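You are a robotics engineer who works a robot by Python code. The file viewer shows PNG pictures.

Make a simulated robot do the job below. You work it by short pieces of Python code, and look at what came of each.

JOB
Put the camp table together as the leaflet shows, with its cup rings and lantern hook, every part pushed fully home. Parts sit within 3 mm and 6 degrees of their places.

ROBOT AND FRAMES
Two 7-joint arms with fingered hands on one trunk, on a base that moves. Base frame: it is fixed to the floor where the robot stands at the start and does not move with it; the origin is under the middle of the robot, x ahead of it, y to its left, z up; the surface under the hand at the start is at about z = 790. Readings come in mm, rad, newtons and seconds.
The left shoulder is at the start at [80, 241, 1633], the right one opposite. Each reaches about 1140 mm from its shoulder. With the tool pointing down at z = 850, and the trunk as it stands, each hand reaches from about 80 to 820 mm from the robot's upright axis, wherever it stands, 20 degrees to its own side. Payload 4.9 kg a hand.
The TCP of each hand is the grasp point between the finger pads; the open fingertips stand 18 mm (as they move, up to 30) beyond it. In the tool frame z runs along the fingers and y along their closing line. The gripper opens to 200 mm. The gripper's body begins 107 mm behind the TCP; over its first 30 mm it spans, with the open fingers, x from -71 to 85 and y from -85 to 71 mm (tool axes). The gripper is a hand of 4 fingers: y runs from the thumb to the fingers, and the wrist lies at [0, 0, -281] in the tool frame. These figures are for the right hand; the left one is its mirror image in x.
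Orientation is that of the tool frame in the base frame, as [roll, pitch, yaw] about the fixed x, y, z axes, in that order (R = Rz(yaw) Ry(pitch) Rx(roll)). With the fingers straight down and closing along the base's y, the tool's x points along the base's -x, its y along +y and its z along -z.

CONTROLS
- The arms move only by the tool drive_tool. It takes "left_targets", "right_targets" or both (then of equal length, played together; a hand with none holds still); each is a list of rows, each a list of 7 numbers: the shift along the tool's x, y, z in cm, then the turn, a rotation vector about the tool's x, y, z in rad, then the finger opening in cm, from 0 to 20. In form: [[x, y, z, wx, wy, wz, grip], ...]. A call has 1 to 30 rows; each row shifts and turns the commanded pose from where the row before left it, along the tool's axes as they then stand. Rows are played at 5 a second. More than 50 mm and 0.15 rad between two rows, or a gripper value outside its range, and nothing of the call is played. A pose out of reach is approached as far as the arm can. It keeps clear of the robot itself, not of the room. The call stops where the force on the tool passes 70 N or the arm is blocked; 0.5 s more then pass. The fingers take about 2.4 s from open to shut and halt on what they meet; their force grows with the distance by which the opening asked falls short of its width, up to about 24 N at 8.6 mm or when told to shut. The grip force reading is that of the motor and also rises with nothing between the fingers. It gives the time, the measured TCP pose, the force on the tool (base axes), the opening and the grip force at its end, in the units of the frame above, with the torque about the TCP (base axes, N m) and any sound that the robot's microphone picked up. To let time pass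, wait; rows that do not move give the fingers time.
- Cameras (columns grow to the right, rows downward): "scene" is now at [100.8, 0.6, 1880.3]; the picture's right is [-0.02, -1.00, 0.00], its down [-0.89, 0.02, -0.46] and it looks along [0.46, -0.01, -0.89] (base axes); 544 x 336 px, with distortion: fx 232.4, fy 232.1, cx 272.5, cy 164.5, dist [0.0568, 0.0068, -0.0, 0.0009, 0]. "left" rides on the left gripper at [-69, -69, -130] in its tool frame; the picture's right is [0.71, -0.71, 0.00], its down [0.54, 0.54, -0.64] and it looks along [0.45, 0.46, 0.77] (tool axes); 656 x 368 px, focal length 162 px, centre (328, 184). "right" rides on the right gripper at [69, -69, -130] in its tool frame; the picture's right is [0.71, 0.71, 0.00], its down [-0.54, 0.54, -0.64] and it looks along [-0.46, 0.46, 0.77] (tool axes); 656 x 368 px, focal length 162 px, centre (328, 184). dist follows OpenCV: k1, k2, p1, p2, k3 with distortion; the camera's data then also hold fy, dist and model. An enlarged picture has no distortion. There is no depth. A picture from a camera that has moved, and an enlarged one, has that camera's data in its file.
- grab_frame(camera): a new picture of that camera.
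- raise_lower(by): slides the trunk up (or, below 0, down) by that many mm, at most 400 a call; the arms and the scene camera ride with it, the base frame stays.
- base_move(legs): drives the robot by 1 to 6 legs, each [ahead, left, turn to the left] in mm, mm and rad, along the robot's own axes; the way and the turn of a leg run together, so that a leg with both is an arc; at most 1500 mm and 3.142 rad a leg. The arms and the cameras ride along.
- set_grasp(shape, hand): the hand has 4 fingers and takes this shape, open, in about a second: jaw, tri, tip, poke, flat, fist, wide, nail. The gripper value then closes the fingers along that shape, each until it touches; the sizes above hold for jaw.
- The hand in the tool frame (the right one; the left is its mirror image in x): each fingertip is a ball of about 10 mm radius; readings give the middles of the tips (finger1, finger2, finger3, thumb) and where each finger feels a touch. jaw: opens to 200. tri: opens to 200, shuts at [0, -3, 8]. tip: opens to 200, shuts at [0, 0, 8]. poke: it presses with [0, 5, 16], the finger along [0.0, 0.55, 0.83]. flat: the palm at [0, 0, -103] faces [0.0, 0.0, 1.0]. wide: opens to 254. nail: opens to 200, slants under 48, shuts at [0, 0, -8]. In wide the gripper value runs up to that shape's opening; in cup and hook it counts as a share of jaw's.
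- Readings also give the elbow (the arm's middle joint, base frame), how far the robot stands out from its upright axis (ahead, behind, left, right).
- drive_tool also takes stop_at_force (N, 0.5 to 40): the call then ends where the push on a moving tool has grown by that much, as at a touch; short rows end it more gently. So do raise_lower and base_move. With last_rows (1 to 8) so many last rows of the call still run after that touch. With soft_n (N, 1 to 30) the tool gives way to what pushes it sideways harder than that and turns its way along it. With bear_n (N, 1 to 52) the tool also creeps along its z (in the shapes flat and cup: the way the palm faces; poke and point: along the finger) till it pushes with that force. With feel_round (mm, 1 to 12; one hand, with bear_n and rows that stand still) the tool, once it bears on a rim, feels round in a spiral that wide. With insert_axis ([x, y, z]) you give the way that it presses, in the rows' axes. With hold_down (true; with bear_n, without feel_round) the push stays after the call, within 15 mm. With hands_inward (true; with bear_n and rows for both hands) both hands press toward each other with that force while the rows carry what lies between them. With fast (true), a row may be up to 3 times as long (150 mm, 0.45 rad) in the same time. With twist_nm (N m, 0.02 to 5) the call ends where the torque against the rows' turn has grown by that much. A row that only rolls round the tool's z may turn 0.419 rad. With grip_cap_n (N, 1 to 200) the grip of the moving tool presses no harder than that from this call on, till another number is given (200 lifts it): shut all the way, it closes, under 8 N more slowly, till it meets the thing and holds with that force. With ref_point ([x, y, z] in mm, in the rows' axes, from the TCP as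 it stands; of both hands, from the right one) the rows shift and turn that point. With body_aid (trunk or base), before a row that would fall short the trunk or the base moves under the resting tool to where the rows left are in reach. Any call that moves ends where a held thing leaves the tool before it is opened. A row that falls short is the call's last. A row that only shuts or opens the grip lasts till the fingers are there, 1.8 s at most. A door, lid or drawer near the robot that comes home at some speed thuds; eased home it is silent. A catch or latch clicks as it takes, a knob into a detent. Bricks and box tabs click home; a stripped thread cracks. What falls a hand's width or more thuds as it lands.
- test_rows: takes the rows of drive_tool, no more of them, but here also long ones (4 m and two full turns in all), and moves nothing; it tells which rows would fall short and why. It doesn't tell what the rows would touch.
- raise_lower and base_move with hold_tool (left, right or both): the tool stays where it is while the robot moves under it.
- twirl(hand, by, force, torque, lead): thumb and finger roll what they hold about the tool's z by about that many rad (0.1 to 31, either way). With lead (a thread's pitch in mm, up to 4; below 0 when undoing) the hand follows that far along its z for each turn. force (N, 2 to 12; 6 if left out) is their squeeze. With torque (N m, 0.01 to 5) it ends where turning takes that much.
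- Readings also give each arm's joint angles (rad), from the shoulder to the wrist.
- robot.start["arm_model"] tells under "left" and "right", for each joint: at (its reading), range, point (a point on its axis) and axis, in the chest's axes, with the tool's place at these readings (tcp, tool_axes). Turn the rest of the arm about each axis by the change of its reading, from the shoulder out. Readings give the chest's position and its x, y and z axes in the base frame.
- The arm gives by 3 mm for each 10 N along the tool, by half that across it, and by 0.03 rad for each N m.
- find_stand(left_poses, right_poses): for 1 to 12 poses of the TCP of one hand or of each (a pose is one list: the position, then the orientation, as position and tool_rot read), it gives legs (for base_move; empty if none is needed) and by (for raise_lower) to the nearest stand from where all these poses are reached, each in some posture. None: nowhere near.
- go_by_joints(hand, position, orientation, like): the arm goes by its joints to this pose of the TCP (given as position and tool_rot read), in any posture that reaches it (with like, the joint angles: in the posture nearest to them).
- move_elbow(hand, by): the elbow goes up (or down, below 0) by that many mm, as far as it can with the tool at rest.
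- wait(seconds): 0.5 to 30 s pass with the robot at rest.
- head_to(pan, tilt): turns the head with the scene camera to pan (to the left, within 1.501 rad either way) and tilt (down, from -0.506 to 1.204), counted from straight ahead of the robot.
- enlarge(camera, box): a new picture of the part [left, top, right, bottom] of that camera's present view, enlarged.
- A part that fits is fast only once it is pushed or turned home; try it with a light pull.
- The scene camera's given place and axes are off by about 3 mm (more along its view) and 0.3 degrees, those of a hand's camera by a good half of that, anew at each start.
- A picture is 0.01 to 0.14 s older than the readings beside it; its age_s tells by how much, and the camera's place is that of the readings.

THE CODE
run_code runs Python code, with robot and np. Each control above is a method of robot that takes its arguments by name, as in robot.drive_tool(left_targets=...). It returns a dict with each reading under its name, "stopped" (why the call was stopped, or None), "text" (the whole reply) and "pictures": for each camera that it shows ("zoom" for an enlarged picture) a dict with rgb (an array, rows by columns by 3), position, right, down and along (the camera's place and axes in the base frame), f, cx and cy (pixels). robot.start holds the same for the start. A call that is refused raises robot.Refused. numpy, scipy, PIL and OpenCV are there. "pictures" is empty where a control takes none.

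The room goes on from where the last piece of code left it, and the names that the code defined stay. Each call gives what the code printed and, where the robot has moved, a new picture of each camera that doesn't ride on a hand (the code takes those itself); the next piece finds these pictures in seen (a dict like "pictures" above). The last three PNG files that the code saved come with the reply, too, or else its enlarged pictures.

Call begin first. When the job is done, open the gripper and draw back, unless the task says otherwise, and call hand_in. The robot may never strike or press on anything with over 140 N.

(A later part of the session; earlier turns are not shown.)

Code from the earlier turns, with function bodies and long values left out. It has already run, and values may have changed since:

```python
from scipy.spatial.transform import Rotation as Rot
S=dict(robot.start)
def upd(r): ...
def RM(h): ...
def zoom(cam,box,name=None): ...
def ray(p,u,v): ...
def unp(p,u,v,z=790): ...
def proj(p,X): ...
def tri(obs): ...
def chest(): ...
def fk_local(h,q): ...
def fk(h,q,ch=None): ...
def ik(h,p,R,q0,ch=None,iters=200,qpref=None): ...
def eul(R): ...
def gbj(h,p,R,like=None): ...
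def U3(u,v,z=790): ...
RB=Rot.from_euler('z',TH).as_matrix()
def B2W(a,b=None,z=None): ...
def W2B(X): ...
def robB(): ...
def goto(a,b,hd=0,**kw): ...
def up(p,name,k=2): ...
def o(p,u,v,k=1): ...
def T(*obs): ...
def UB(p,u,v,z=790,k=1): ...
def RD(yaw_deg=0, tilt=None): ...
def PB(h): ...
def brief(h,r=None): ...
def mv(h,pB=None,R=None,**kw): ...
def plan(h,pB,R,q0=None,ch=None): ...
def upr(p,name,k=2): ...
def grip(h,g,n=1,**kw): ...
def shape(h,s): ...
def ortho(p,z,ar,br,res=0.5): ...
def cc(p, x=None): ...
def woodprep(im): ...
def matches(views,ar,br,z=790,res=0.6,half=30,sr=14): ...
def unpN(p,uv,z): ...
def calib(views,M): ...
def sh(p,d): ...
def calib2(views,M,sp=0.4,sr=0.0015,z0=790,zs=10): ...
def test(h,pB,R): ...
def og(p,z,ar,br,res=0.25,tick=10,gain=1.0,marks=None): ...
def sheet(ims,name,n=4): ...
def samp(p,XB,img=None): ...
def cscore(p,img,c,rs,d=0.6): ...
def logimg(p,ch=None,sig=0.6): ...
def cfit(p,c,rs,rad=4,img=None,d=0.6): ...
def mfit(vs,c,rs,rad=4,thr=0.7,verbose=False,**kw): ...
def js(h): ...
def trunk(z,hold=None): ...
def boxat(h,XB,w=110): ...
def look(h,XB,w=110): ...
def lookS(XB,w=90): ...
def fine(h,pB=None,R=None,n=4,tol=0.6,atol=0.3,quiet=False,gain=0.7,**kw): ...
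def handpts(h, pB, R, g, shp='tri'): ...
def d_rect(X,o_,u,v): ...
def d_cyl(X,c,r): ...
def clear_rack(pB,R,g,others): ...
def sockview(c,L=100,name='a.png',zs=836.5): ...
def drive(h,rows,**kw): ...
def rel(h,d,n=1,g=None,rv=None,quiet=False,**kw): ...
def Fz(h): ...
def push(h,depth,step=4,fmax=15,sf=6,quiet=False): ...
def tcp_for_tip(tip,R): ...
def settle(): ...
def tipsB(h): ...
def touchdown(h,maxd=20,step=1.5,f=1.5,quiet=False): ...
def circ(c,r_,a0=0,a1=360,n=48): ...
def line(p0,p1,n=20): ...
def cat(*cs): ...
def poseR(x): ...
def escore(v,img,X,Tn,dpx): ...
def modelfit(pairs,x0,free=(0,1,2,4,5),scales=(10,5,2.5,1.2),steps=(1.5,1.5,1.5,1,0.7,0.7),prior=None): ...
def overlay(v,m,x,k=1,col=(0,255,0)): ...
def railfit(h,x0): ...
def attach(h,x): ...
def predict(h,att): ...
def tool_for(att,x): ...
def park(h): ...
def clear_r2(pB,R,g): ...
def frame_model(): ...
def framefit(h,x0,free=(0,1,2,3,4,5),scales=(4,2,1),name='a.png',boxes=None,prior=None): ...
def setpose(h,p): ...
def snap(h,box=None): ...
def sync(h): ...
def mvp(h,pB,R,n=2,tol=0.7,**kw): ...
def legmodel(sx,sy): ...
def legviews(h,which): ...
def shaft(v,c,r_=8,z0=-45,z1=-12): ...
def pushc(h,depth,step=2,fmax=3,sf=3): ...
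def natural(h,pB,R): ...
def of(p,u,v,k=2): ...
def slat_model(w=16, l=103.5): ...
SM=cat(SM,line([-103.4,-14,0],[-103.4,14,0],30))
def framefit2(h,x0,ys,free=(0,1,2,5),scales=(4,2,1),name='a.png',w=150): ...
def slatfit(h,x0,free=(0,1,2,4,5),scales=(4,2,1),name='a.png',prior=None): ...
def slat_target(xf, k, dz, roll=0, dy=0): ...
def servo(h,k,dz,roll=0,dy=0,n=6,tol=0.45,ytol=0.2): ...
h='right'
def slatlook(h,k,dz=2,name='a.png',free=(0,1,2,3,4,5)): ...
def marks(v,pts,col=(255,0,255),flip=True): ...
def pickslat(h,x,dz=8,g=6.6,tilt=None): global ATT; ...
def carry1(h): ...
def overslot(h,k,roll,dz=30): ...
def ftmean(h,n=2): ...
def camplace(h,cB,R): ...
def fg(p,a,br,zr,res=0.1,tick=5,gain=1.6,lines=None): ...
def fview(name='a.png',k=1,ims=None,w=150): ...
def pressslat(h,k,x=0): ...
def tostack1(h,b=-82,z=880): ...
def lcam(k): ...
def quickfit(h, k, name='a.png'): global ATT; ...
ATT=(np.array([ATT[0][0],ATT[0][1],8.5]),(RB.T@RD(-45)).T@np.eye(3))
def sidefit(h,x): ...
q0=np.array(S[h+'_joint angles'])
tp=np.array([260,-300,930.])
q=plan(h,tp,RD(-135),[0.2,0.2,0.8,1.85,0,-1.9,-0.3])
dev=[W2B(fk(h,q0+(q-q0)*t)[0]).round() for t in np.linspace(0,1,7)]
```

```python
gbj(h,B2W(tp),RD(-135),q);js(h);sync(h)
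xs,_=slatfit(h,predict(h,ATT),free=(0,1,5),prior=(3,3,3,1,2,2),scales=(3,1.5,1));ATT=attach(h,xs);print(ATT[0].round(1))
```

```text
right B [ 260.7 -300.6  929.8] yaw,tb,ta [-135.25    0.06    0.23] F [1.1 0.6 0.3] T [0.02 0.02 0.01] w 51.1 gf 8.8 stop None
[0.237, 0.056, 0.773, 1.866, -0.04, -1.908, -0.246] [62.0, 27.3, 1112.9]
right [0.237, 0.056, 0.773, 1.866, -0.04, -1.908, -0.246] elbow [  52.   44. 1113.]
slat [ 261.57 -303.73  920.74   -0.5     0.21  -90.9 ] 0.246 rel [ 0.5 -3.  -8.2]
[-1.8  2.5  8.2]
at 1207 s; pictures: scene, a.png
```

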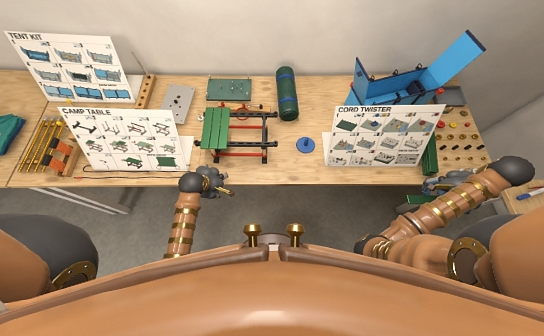

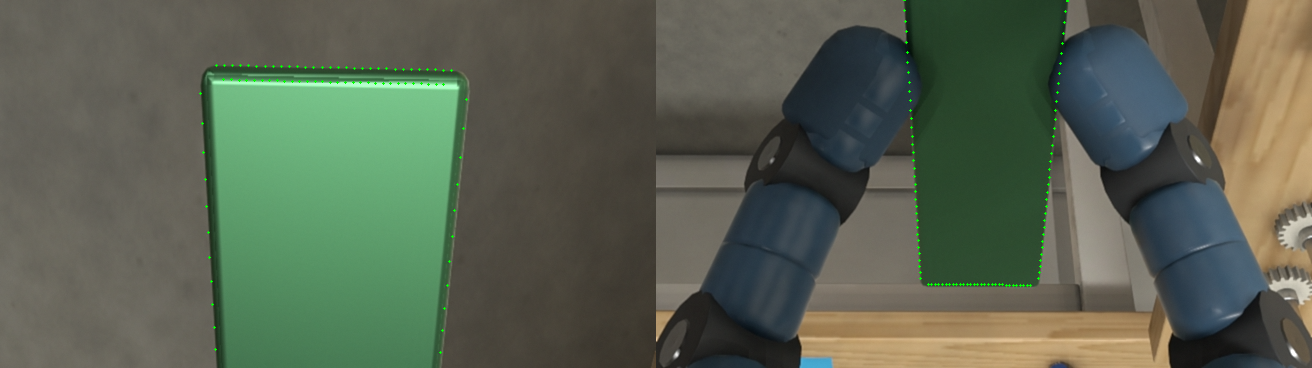

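```python
mv(h,[410,-150,950],RD(-135),quiet=True);js(h);mv(h,[460,130,980],RD(-135),quiet=True);js(h);mv(h,[510,250,1010],RD(-90),quiet=True);js(h)
overslot(h,3,11);js(h)
xs,xf=servo(h,3,11.5,11,-2.9,tol=0.55,ytol=0.35,n=5)
sheet([fview(k=3)],'b.png',1)
```

```text
right [0.0, 0.066, 0.543, 1.901, -0.044, -1.953, 0.215] elbow [  71.   67. 1117.]
right [-1.339, 0.183, 1.356, 1.983, -0.199, -2.012, 0.672] elbow [  65.  164. 1123.]
right [-1.119, 0.367, 0.993, 1.826, -0.335, -2.007, -0.002] elbow [ 116.  234. 1151.]
right B [573.9 485.4 991.5] yaw,tb,ta [-44.91  -0.24  11.23] F [ 0.  -0.5  0.1] T [-0.02 -0.03  0.01] w 50.6 gf 9.2 stop None
right [-1.028, 0.606, 0.761, 1.358, -0.223, -1.742, -0.494] elbow [ 176.  310. 1209.]
  slat-home [ 0.71 -4.19 29.6 ] roll,pitch [10.84 -0.17] dyaw -0.15 | frame [575.2 473.6 946.1   0.    0.   -0.8] s 0.23 0.21
  slat-home [ 1.11 -2.31 11.11] roll,pitch [10.85  0.39] dyaw -0.09 | frame [576.2 473.5 944.9   0.    0.   -0.8] s 0.23 0.2
  slat-home [-0.16 -3.18 11.22] roll,pitch [11.26 -0.07] dyaw 0.02 | frame [577.3 473.4 946.2   0.    0.   -0.9] s 0.24 0.21
at 1224 s; pictures: scene, a.png, b.png
```

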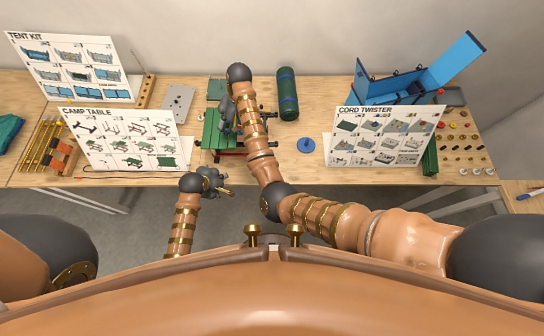

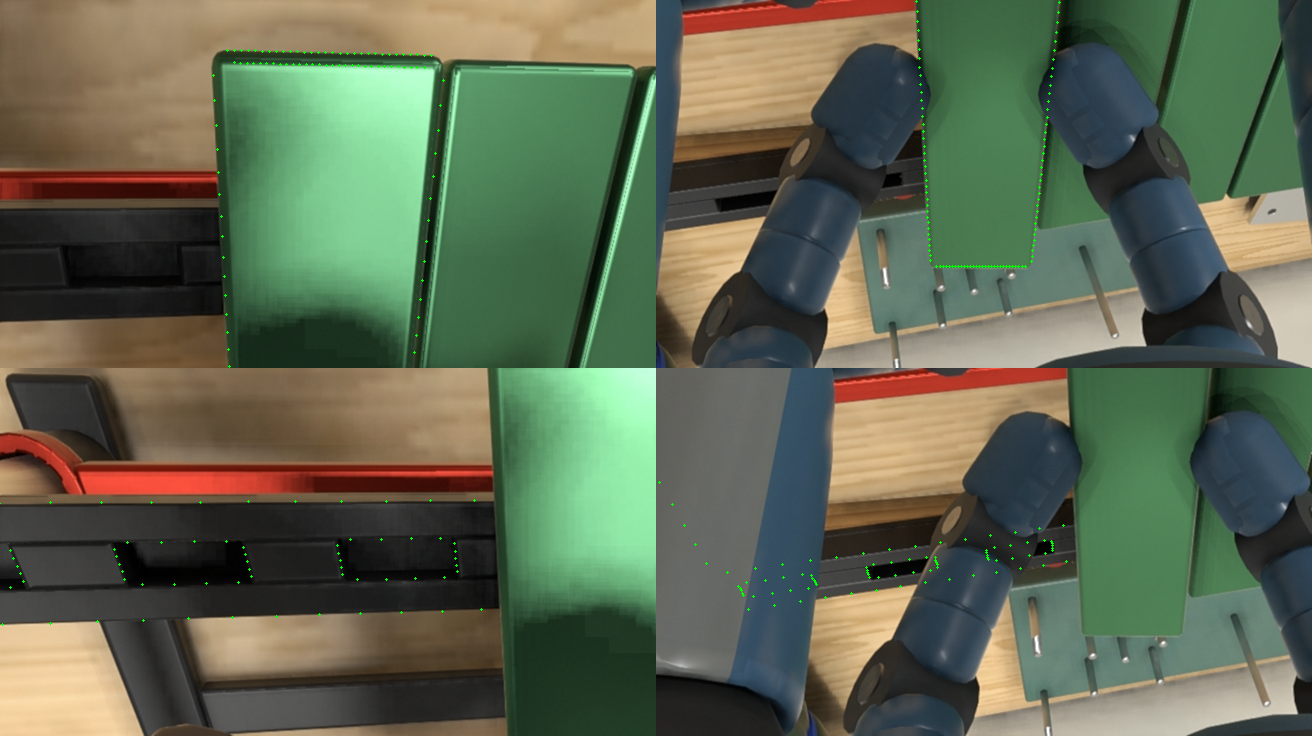

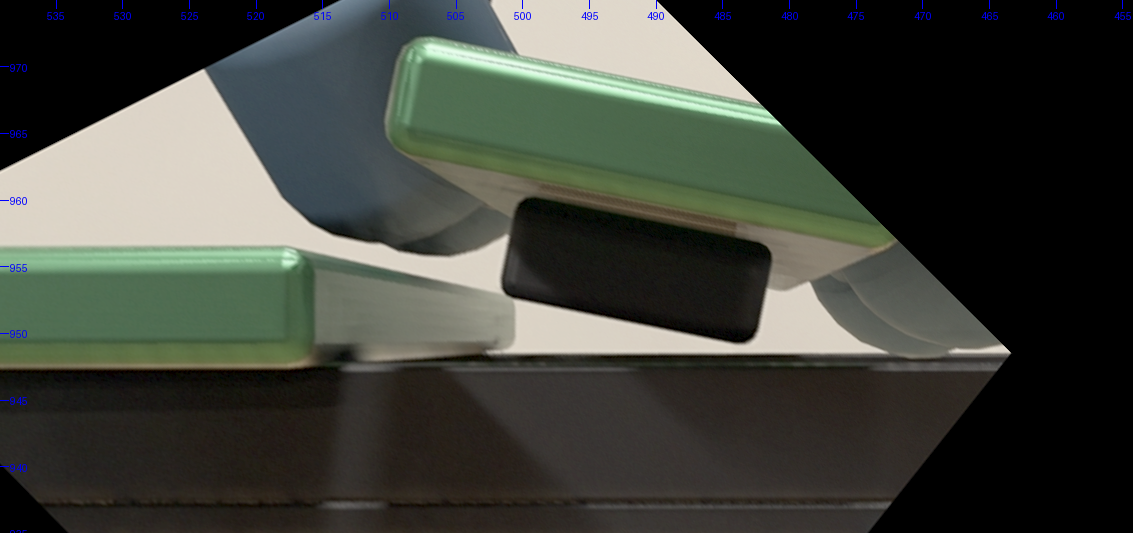

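```python
rel(h,[0.1,0.3,0],1,quiet=True)
pushc(h,5,step=1.25,fmax=1.5,sf=2.5);xs,xf=quickfit(h,3,name=None)
sheet([fview(k=3)],'b.png',1)
```

```text
z [574.8 485.9 973.3] F [ 0.6 -0.3 -0.4] T [0.   0.   0.01] 
  z [574.1 487.2 971.1] F [-0.   0.5  0.1] T [-0.    0.01  0.01] 
  z [574.5 485.9 970.6] F [ 0.1  0.8 -0.5] T [-0.    0.01  0.06] 
  z [572.  485.3 968.6] F [-0.5  1.2  0.4] T [ 0.02  0.06 -0.01] 
  slat-home [ 0.09 -2.89  7.53] roll,pitch [11.2   0.02] dyaw 0.29 | frame [574.9 472.3 945.1   0.    0.   -0.8] s 0.23 0.19
at 1228 s; pictures: scene, b.png
```

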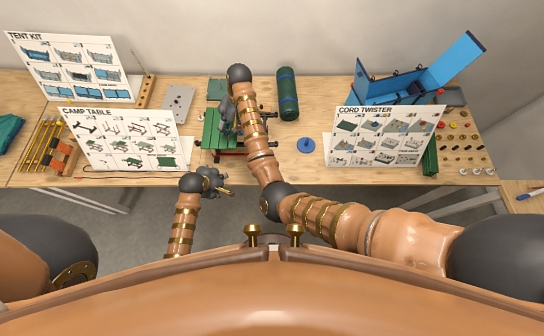

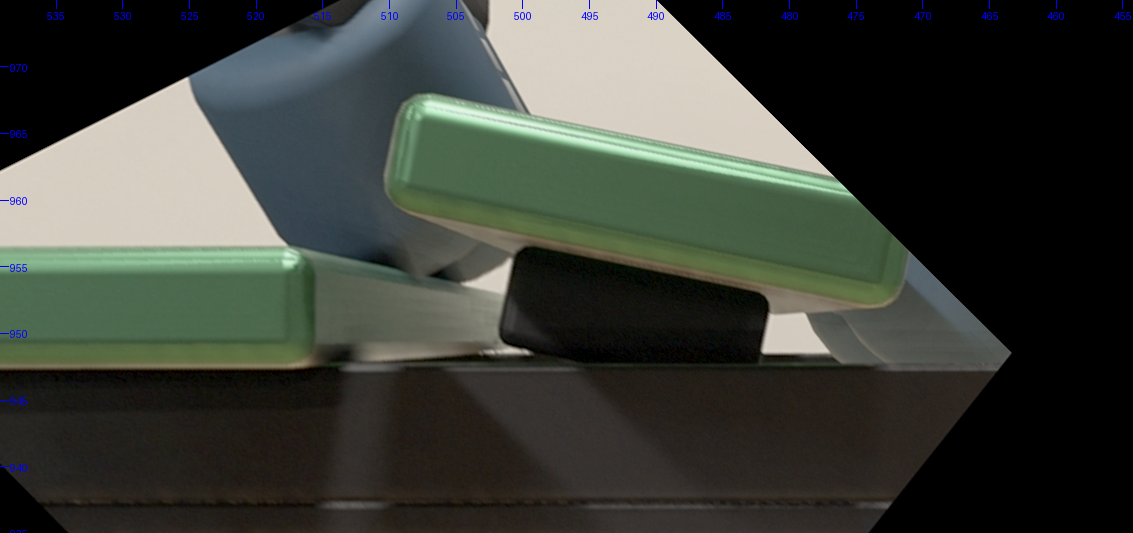

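```python
grip(h,6.4,4);rel(h,[0,0,12],2);sheet([fview(k=3)],'b.png',1)
```

```text
right B [573.3 487.5 981.3] yaw,tb,ta [-44.89  -0.19  11.59] F [-0.4  0.6 -0.4] T [-0.03 -0.01 -0.01] w 66.0 gf 0.1 stop None
at 1231 s; pictures: scene, b.png
```

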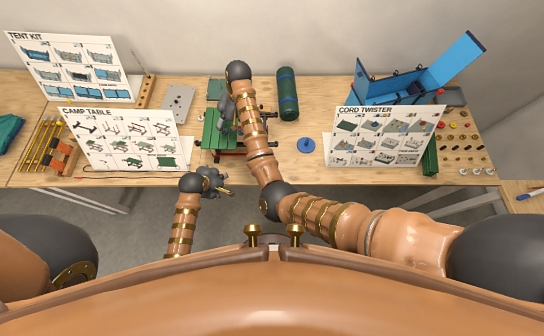

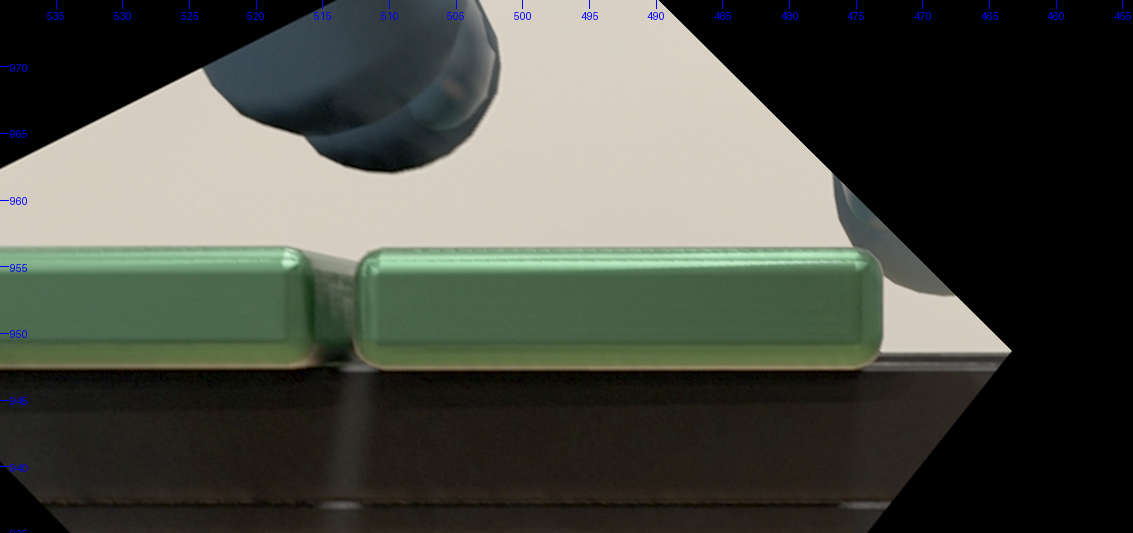

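```python
print(pressslat(h,3))
mv(h,[520,300,1020],RD(-60),quiet=True);mv(h,[440,100,990],RD(-60),quiet=True);mv(h,[370,-220,960],RD(-50),quiet=True);js(h)
goto(-69,220);js(h)
mv(h,[370,-420,930],RD(-45));sync(h);js(h)
p1=snap(h);upr(p1,'b.png',2)
z=lookS(np.array([520,-420,850.]),130);up(z,'a.png',2)
```

```text
right B [578.  491.2 979.3] yaw,tb,ta [-45.57  -0.26   0.09] F [ 1.1 -1.2  1.1] T [ 0.01 -0.04  0.  ] w 4.0 gf 0.1 stop None
  z [577.9 490.7 979.3] F [ 0.4 -0.4  0. ]
  z [577.6 491.3 976.8] F [-0.2  0.5 -0.2]
  z [576.2 491.2 975.8] F [-1.6 -1.   1.4]
  z [576.3 491.2 975.4] F [-0.8  0.2  2.5]
  >> heard: snap
  z [576.4 491.3 975.4] F [-0.4  0.4  5.4]
  z [577.5 490.  974.5] F [-2.5 -1.7  8.4]
['snap']
right [-0.501, 0.337, 1.428, 1.888, -0.358, -1.915, -1.751] elbow [ 161.  124. 1141.]
base [-73.172 221.422  -0.004] None
right [-0.496, 0.339, 1.426, 1.887, -0.358, -1.918, -1.754] elbow [ 163.   12. 1139.]
right B [ 370.5 -421.   931.2] yaw,tb,ta [-44.95   0.06  -0.15] F [ 0.4  0.2 -0.3] T [ 0.   -0.05  0.  ] w 4.7 gf 0.1 stop None
right [-0.12, 0.426, 1.251, 1.677, -0.415, -1.794, -1.991] elbow [ 207.  -42. 1157.]
at 1251 s; pictures: scene, b.png, a.png
```

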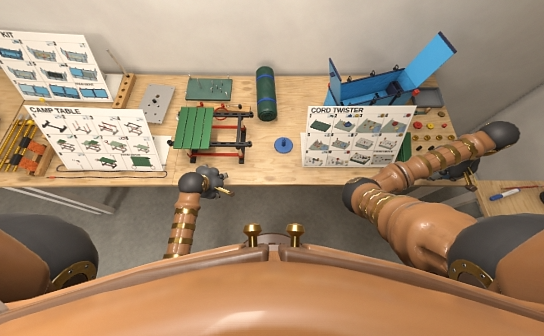

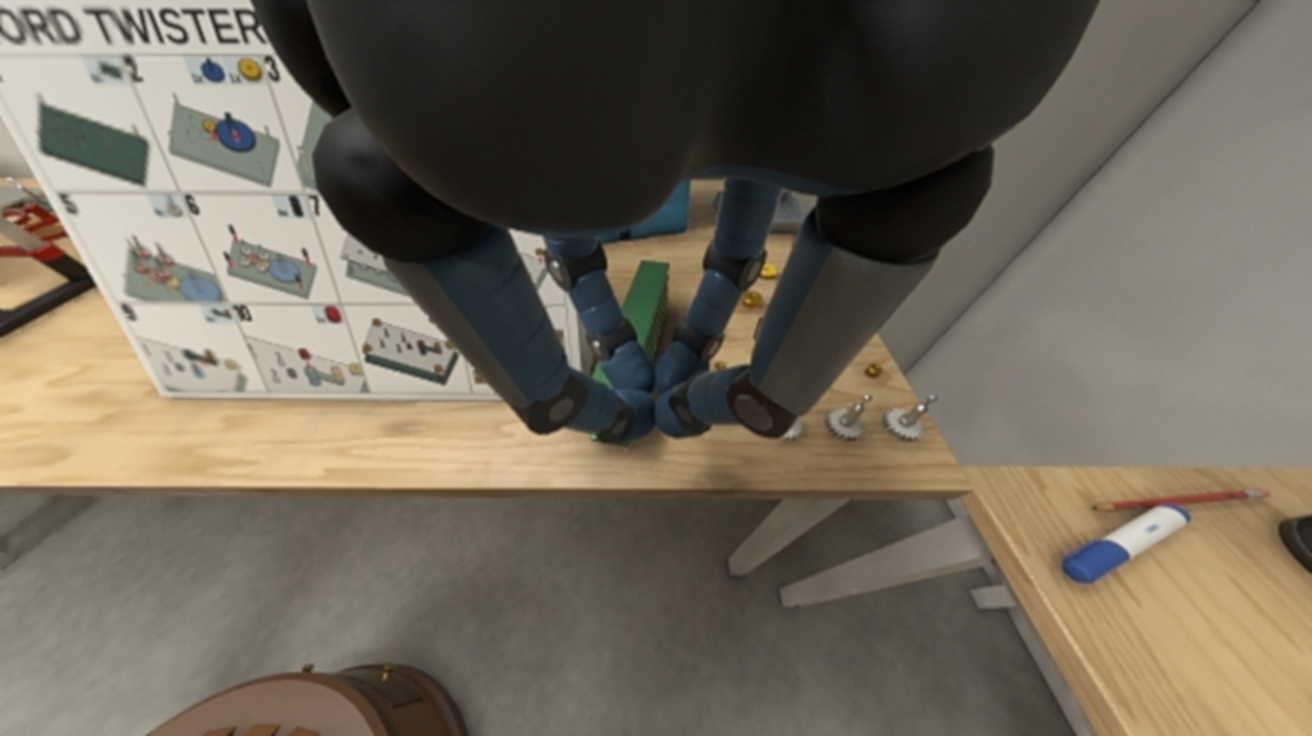

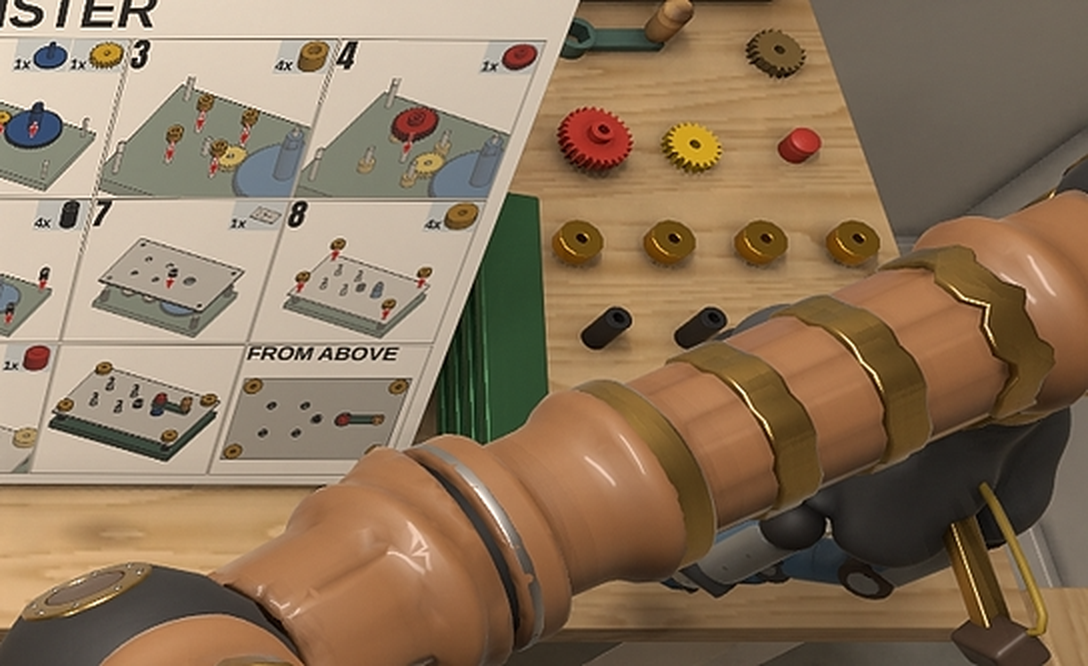

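```python
grip(h,12,3)
mv(h,[430,-410,940],RD(-50));sync(h);pa=snap(h);upr(pa,'b.png',2)
va=cc(snap(h,[208,95,448,230]))
mv(h,[440,-480,950],RD(-45));sync(h);pb=snap(h)
vb=cc(snap(h,[278,100,518,235]))
sheet([og(pa,853,(380,700),(-520,-280),res=0.5,tick=20),og(pb,853,(380,700),(-520,-280),res=0.5,tick=20)],'a.png',2);upr(pb,'c.png',2)
```

```text
right B [ 429.6 -409.8  941. ] yaw,tb,ta [-49.77   0.06   0.02] F [ 0.4  0.7 -0.3] T [-0.03  0.03 -0.03] w 119.5 gf 0.2 stop None
right B [ 438.3 -481.4  950.7] yaw,tb,ta [-45.24  -0.11   0.43] F [-0.7  0.6  0.8] T [-0.01  0.01  0.  ] w 119.6 gf 0.0 stop None
at 1257 s; pictures: scene, b.png, a.png, c.png
```

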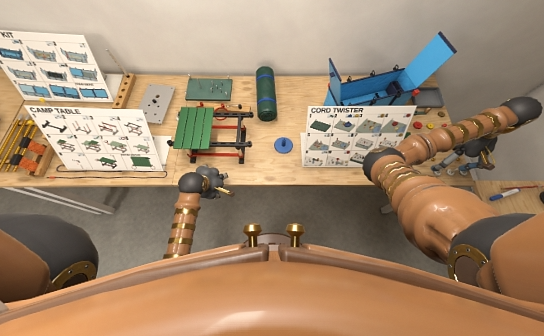

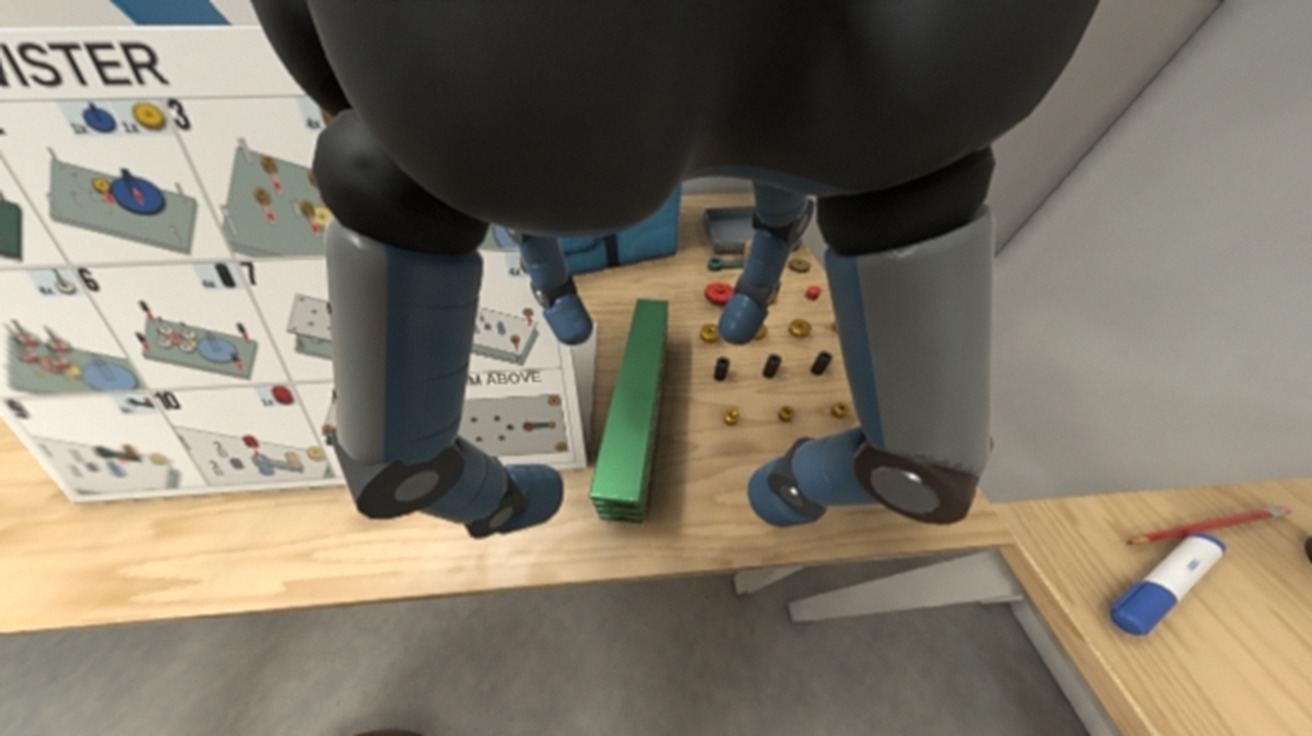

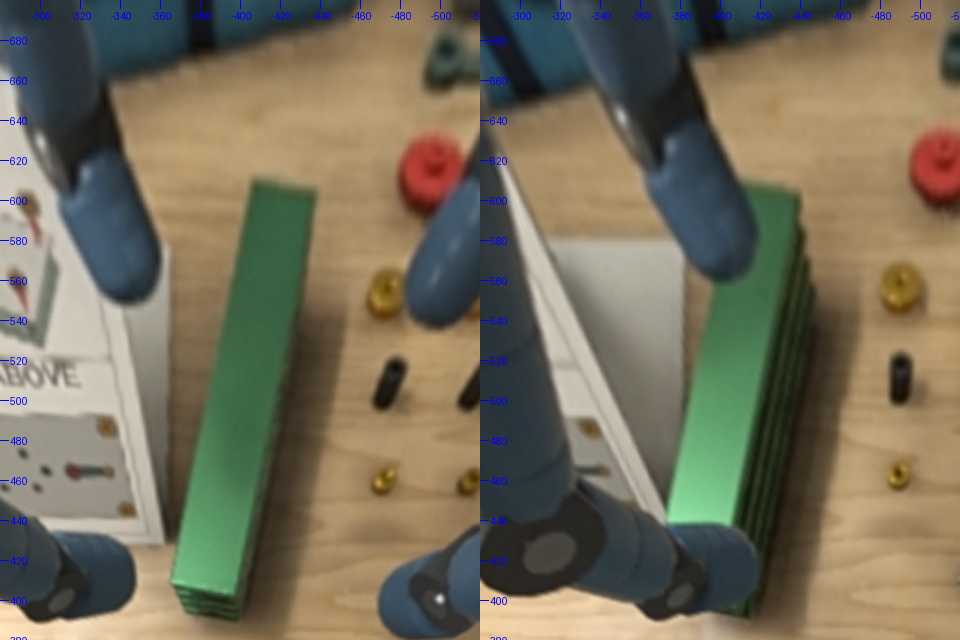

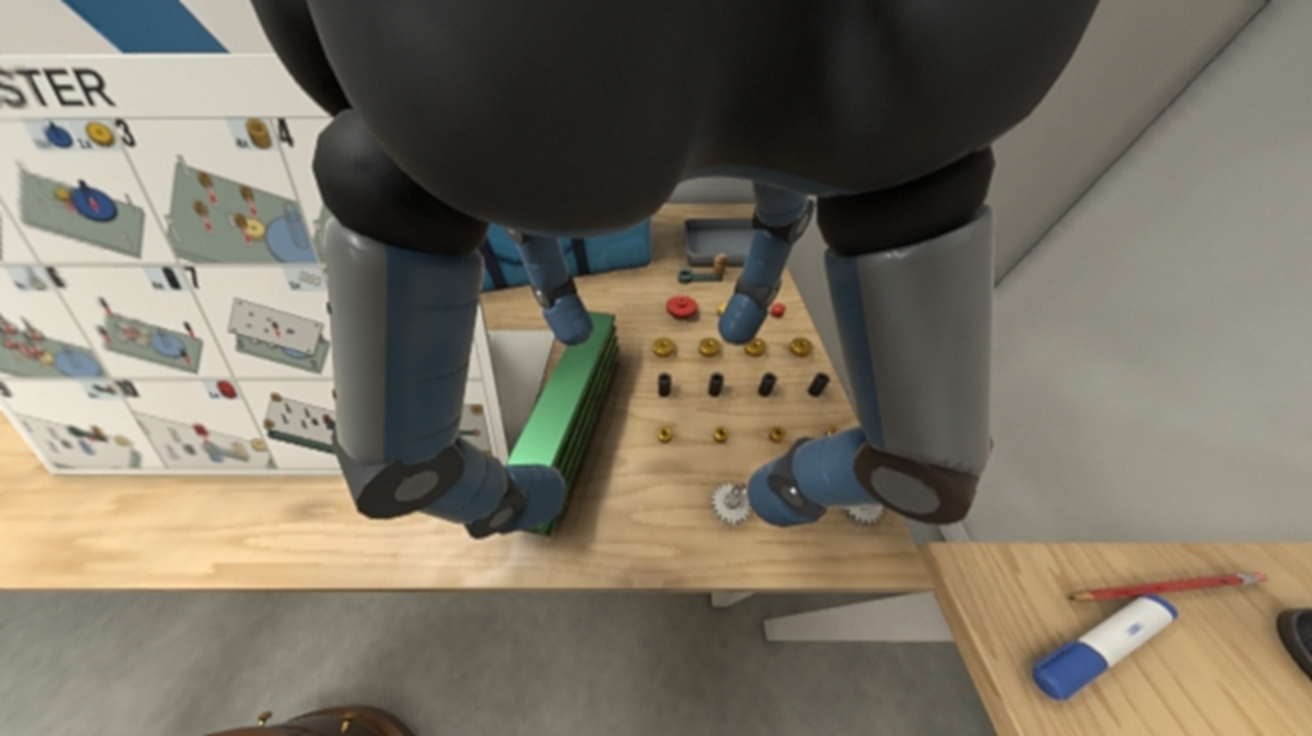

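```python
mv(h,[440,-440,930],RD(-20));sync(h);pc=snap(h);upr(pc,'b.png',2)
x0=[507,-402,853,0,0,-11.2]
x,s=modelfit([(va,SM),(cc(pb),SM)],x0,free=(0,1,2,5),scales=(4,2,1),prior=(8,8,2,1,1,3));print(x.round(1),s)
sheet([overlay(va,SM,x)],'a.png')
```

```text
right B [ 440.8 -438.7  928.8] yaw,tb,ta [-19.63   0.12   0.01] F [ 0.3  0.1 -0.3] T [0.02 0.01 0.01] w 119.6 gf 0.1 stop None
[ 508.  -400.2  851.2    0.     0.   -11.6] 0.4860238063043445
at 1258 s; pictures: scene, b.png, a.png
```

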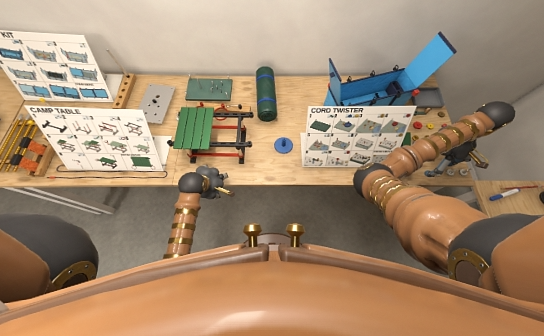

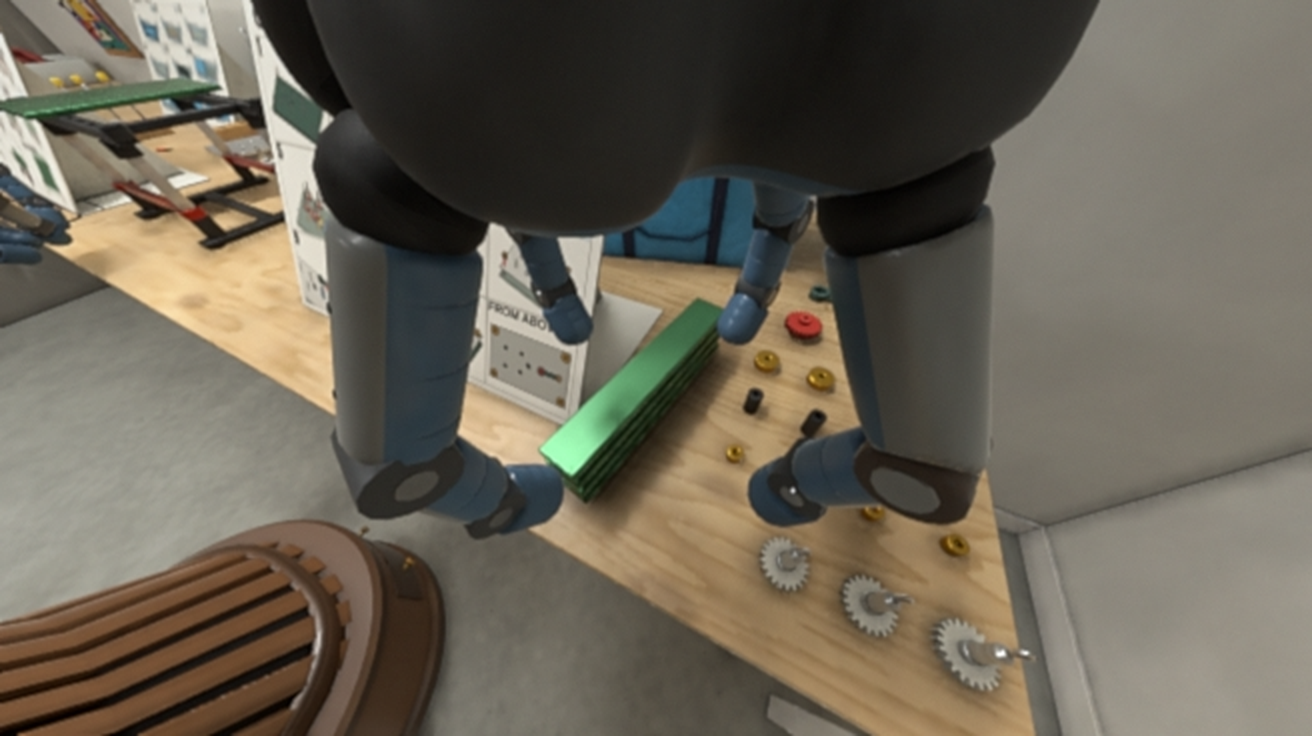

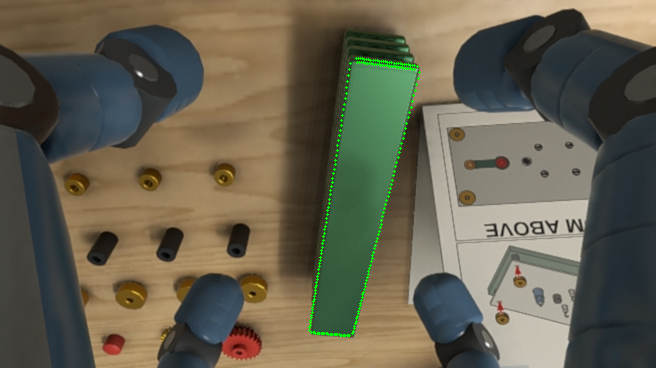

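```python
print('corner',T(of(pa,585,466),of(pc,566,422)))
def onplane(p,u,v,k=2):
    _,uu,vv=of(p,u,v,k);A=W2B(unp(p,uu,vv,790));C=W2B(p['position']);d=A-C
    t=(455.7+0.577*(C[2]-794)-C[0])/(d[0]-0.577*d[2]);return (C+t*d).round(1)
print(onplane(pa,585,466),onplane(pa,573,350),onplane(pc,566,422),onplane(pc,601,240),onplane(pc,586,345))
_,u,v=of(pc,662,308);print('foot',W2B(unp(pc,u,v,793)).round())
print('spacer top',T(of(pa,722,362),of(pc,755,394)),'bush',T(of(pa,731,413),of(pc,735,451)),'brass',T(of(pa,710,329),of(pc,767,357)),'gear',T(of(pb,731,505),of(pc,783,565)))
```

```text
corner (array([ 443.2, -355.9,  826.2]), [2.15, 2.15])
[ 455.2 -350.2  793.2] [ 509.  -353.2  886.3] [ 457.2 -339.4  796.5] [ 538.7 -349.   937.9] [ 497.3 -348.9  866. ]
foot [ 648. -352.  793.]
spacer top (array([ 547.5, -490. ,  815.3]), [0.39, 0.39]) bush (array([ 493.5, -489.5,  801.1]), [0.33, 0.33]) brass (array([ 607.2, -490.3,  805.8]), [0.37, 0.37]) gear (array([ 439.4, -555.4,  751.7]), [0.36, 0.36])
at 1258 s; pictures: none, as the robot has not moved
```

```python
def leafclear(X,s): return (d_rect(X,[455.7,-351,794],[153,0,265],[0,420,0])-s-1.5).min()
def grasp2(x,s,rho,dz=8.5):
    Rs=poseR(np.array(x,float));Rr=Rs@Rot.from_euler('x',rho,degrees=True).as_matrix()
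    R=RB@Rr@RB.T@RD(-45)
    c=np.array(x[:3])+Rs@[-s,0,0]
    # left tips' centres stay 1.5 above the top
    p=c+Rr@[0,0,dz]-[0,0,24.5*np.sin(np.radians(rho))]
    return p,R
for zt in (853,837,821,805):
    print(zt)
    for rho in (0,5,10,15):
        row=[]
        for s in (0,20,40,55,65,75):
            p,R=grasp2([508,-400.2,zt,0,0,-11.6],s,rho);X,r_=handpts('right',p,R,62)
            row.append(round(leafclear(X,r_),1))
        print('  rho',rho,row)
```

```text
853
  rho 0 [np.float64(1.8), np.float64(-4.2), np.float64(-10.3), np.float64(-4.0), np.float64(2.4), np.float64(9.4)]
  rho 5 [np.float64(3.5), np.float64(2.7), np.float64(-5.2), np.float64(-0.7), np.float64(4.3), np.float64(10.0)]
  rho 10 [np.float64(4.1), np.float64(8.1), np.float64(0.3), np.float64(2.5), np.float64(5.5), np.float64(10.4)]
  rho 15 [np.float64(4.8), np.float64(12.9), np.float64(6.1), np.float64(4.8), np.float64(6.2), np.float64(11.0)]
837
  rho 0 [np.float64(-1.3), np.float64(-3.3), np.float64(-9.3), np.float64(-10.9), np.float64(-4.6), np.float64(2.0)]
  rho 5 [np.float64(0.0), np.float64(4.6), np.float64(-3.2), np.float64(-6.3), np.float64(-1.8), np.float64(3.5)]
  rho 10 [np.float64(1.5), np.float64(5.7), np.float64(1.1), np.float64(-1.0), np.float64(1.0), np.float64(4.3)]
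  rho 15 [np.float64(3.1), np.float64(6.3), np.float64(6.2), np.float64(3.4), np.float64(2.9), np.float64(4.9)]
821
  rho 0 [np.float64(-5.7), np.float64(-2.3), np.float64(-8.3), np.float64(-10.7), np.float64(-11.5), np.float64(-5.2)]
  rho 5 [np.float64(-3.5), np.float64(0.3), np.float64(-1.3), np.float64(-7.8), np.float64(-7.4), np.float64(-2.9)]
  rho 10 [np.float64(-1.1), np.float64(0.7), np.float64(4.0), np.float64(-2.8), np.float64(-2.6), np.float64(-0.4)]
  rho 15 [np.float64(1.3), np.float64(1.3), np.float64(9.1), np.float64(2.8), np.float64(1.5), np.float64(1.0)]
805
  rho 0 [np.float64(-9.5), np.float64(-4.3), np.float64(-7.4), np.float64(-10.3), np.float64(-11.3), np.float64(-12.0)]
  rho 5 [np.float64(-6.6), np.float64(-3.1), np.float64(0.5), np.float64(-5.9), np.float64(-9.9), np.float64(-8.5)]
  rho 10 [np.float64(-3.6), np.float64(-1.8), np.float64(4.2), np.float64(0.0), np.float64(-4.9), np.float64(-4.2)]
  rho 15 [np.float64(-0.5), np.float64(-0.7), np.float64(4.7), np.float64(4.3), np.float64(0.8), np.float64(-0.5)]
at 1258 s; pictures: none, as the robot has not moved
```

```python
grip(h,6.4,3)
x2s=np.array([508,-400.2,853,0,0,-11.6])
p,R=grasp2([508,-400.2,805,0,0,-11.6],108,0);print(p,leafclear(*handpts('right',p,R,64)))
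mv(h,[400,-400,930],R,quiet=True);mvp(h,p+[0,0,75],R,n=1,stop_at_force=3)
va=look(h,np.array([420,-382,835.]),170);vb=look(h,np.array([560,-410,853.]),120)
x,s=modelfit([(va,SM),(vb,SM)],x2s,free=(0,1,2,5),scales=(4,2,1),prior=(5,5,1.5,1,1,2));print(x.round(1),s)
sheet([overlay(va,SM,x),overlay(vb,SM,x)],'a.png',2);upr(snap(h),'b.png',2);js(h)
```

```text
[ 402.20587304 -378.48358452  813.5       ] 10.145423025346506
right B [ 404.4 -380.3  890. ] yaw,tb,ta [-56.63   0.33  -0.11] F [ 0.2 -0.1 -0.6] T [-0.03  0.    0.02] w 63.9 gf 0.1 stop None
[ 506.7 -400.7  854.8    0.     0.   -10.9] 0.29382361259101675
right [-0.265, 0.417, 1.33, 1.606, -0.412, -1.696, -1.688] elbow [ 202.  -14. 1155.]
at 1265 s; pictures: scene, a.png, b.png
```

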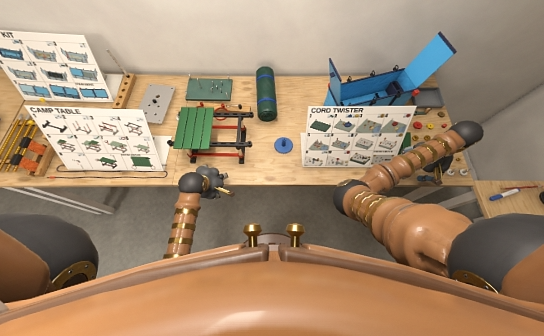

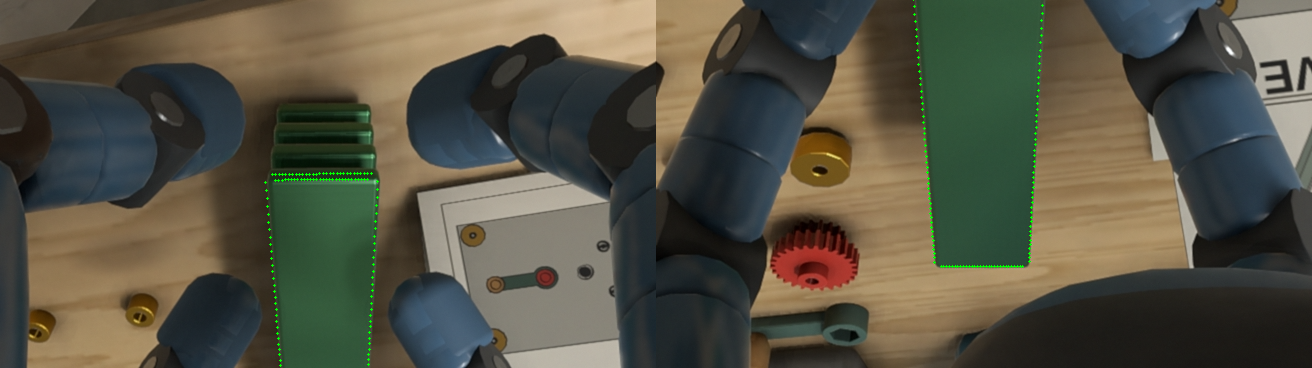

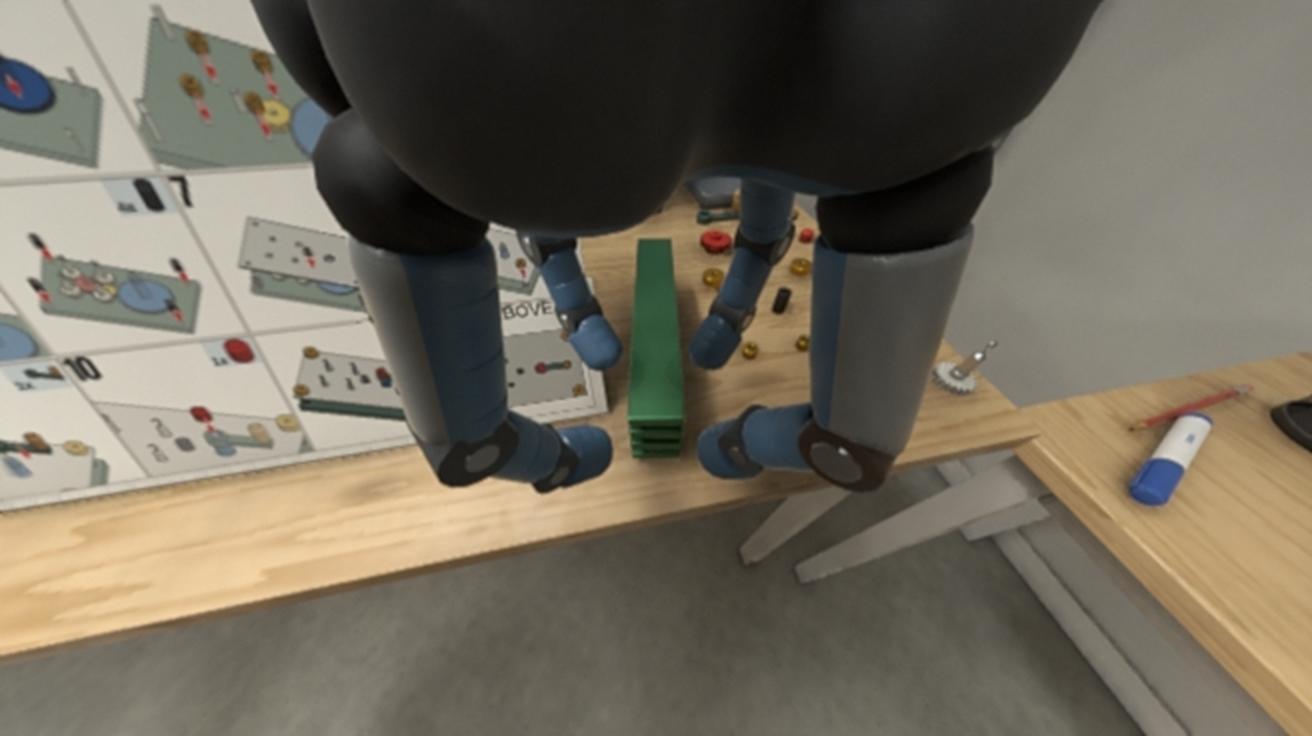

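```python
grip(h,6.7,1)
R=RD(-56.2)
mvp(h,[402.5,-379.8,850],R,n=2,step=10,stop_at_force=2.5)
if not S['stopped']: mvp(h,[402.5,-379.8,813],R,n=2,step=10,stop_at_force=2.5)
va=look(h,PB(h)+[10,0,-8],170);upr(va,'a.png',1)
if not S['stopped']:
    grip(h,4.5,4,grip_cap_n=9);brief(h);print(tipsB(h).round(1),S['right_touch'])
    vb=look(h,PB(h)+[10,0,-8],170);sheet([va['rgb'][::-1,::-1],vb['rgb'][::-1,::-1]],'a.png',2)
```

```text
right B [ 404.5 -379.4  849.3] yaw,tb,ta [-56.09  -0.1   -0.04] F [-0.  -0.2  0.5] T [-0.02  0.02  0.02] w 67.3 gf 0.0 stop None
right B [ 402.5 -378.8  814.3] yaw,tb,ta [-56.11  -0.05  -0.09] F [-0.4 -0.1 -0.9] T [-0.02 -0.03  0.02] w 67.3 gf 0.1 stop None
right B [ 401.  -380.9  812.8] yaw,tb,ta [-56.24  -0.04  -0.11] F [-0.1 -0.2 -0.2] T [-0.03  0.    0.01] w 51.3 gf 9.5 stop None
[[ 387.1 -361.3  809.7]
 [ 424.5 -359.1  806.8]
 [ 414.6 -407.8  806.2]
 [ 378.1 -395.8  808.7]] [None, [-0.9, 25.4, 5.6], [-24.3, 0.7, 6.1], None]
at 1280 s; pictures: scene, a.png
```

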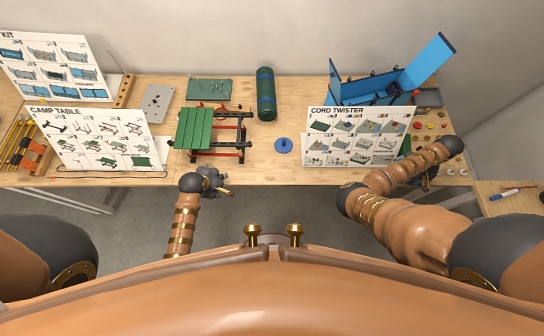

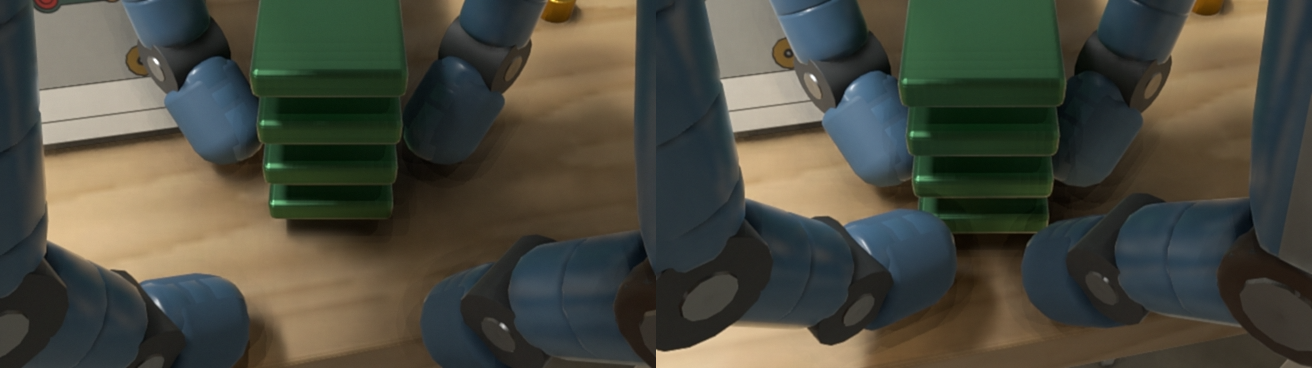

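```python
_,u,v=of(pb,731,505);g1=W2B(unp(pb,u,v,797));print(g1.round())
_,u,v=of(pc,783,565);g2=W2B(unp(pc,u,v,797));print(g2.round())
print(T(of(pb,740,489),of(pc,806,556)))
_,u,v=of(pc,968,655);print(W2B(unp(pc,u,v,797)).round())
_,u,v=of(pc,1027,656);C=W2B(pc['position']);g4=W2B(unp(pc,*of(pc,968,655)[1:],797))
for z in (820,830,840,850): print(z,W2B(unp(pc,u,v,z)).round())
for ft in ([407,-408],[410,-425],[412,-432]):
    ft=np.array(ft,float);f=np.array([433,-386.5]);r_=np.array([580.3,-414.9])
    for t in np.linspace(0,1,20):
        fn=f+(ft-f)*t;d=r_-fn;r_=fn+d/np.linalg.norm(d)*150
    c=(ft+r_)/2;ps=np.degrees(np.arctan2(*(r_-ft)[::-1]));print(ft,c.round(),round(ps,1))
    for zt in (853,837,821,805):
        row=[]
        for s in (0,15,75):
          for rho in (0,4):
            p,R=grasp2([c[0],c[1],zt,0,0,ps],s,rho)
            row.append(float(round(min(leafclear(*handpts('right',p+[0,0,dz],R,62)) for dz in range(0,30 if s==75 else 120,4)),1)))
        print('  ',zt,row)
```

```text
[ 426. -545.  797.]
[ 427. -544.  797.]
(array([ 421.6, -541.9,  848.9]), [0.56, 0.56])
[ 426. -654.  797.]
820 [ 433. -668.  820.]
830 [ 430. -661.  830.]
840 [ 427. -653.  840.]
850 [ 423. -645.  850.]
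[ 407. -408.] [ 482. -410.] -1.7
   853 [-1.2, 2.9, -0.1, 4.0, 41.9, 42.6]
   837 [-1.2, 2.9, -1.7, 2.5, 34.7, 35.8]
   821 [-1.2, 2.9, -1.7, 2.5, 27.6, 29.0]
   805 [-1.2, 2.9, -1.7, 2.5, 20.7, 22.4]
[ 410. -425.] [ 485. -420.] 4.2
   853 [3.4, 7.5, 6.2, 10.2, 48.8, 50.2]
   837 [3.4, 7.5, 4.4, 8.6, 42.0, 43.7]
   821 [3.4, 7.5, 4.4, 8.6, 35.2, 37.5]
   805 [3.4, 7.5, 4.4, 8.6, 28.5, 31.2]
[ 412. -432.] [ 487. -423.] 6.6
   853 [5.4, 9.5, 8.8, 12.8, 51.6, 53.2]
   837 [5.4, 9.5, 7.1, 11.2, 44.9, 46.9]
   821 [5.4, 9.5, 7.1, 11.2, 38.1, 40.7]
   805 [5.4, 9.5, 7.1, 11.2, 31.6, 34.5]
at 1280 s; pictures: none, as the robot has not moved
```

```python
sync(h);f0=(tipsB(h)[1]+tipsB(h)[2])[:2]/2;print(f0)
u0=np.array([np.cos(np.radians(-11)),np.sin(np.radians(-11))]);r_=f0+164*u0;f1=np.array([398.5,-450.]);off=np.linalg.norm(f0-PB(h)[:2])
for t in (0.33,0.66,1.0):
    for tt in np.linspace(t-0.33,t,8):
        fn=f0+(f1-f0)*tt;d=r_-fn;u=d/np.linalg.norm(d);r_=fn+164*u
    ps=np.degrees(np.arctan2(u[1],u[0]));pt=fn-off*u
    r=mv(h,[pt[0],pt[1],813],RD(ps-45.2),step=4,astep=0.03,stop_at_force=5);sync(h)
    if r['stopped']: break
cc2=fn+89*u;print(cc2,ps)
upr(snap(h),'b.png',2)
```

```text
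[ 421.04578674 -381.24080718]
right B [ 393.5 -405.4  813. ] yaw,tb,ta [-48.05   0.01   0.07] F [ 0.5 -0.5 -0.8] T [-0.01 -0.01  0.05] w 51.3 gf 9.0 stop None
right B [ 387.7 -428.3  811. ] yaw,tb,ta [-40.54   0.15   0.09] F [-0.7  0.8 -1.2] T [-0.01  0.03  0.02] w 51.3 gf 9.0 stop None
right B [ 379.7 -452.5  810.8] yaw,tb,ta [-32.52   0.17   0.15] F [ 1.  -0.2 -0.7] T [-0.01 -0.    0.  ] w 51.3 gf 9.0 stop None
[ 485.35015183 -430.55646312] 12.618991241524556
at 1292 s; pictures: scene, b.png
```

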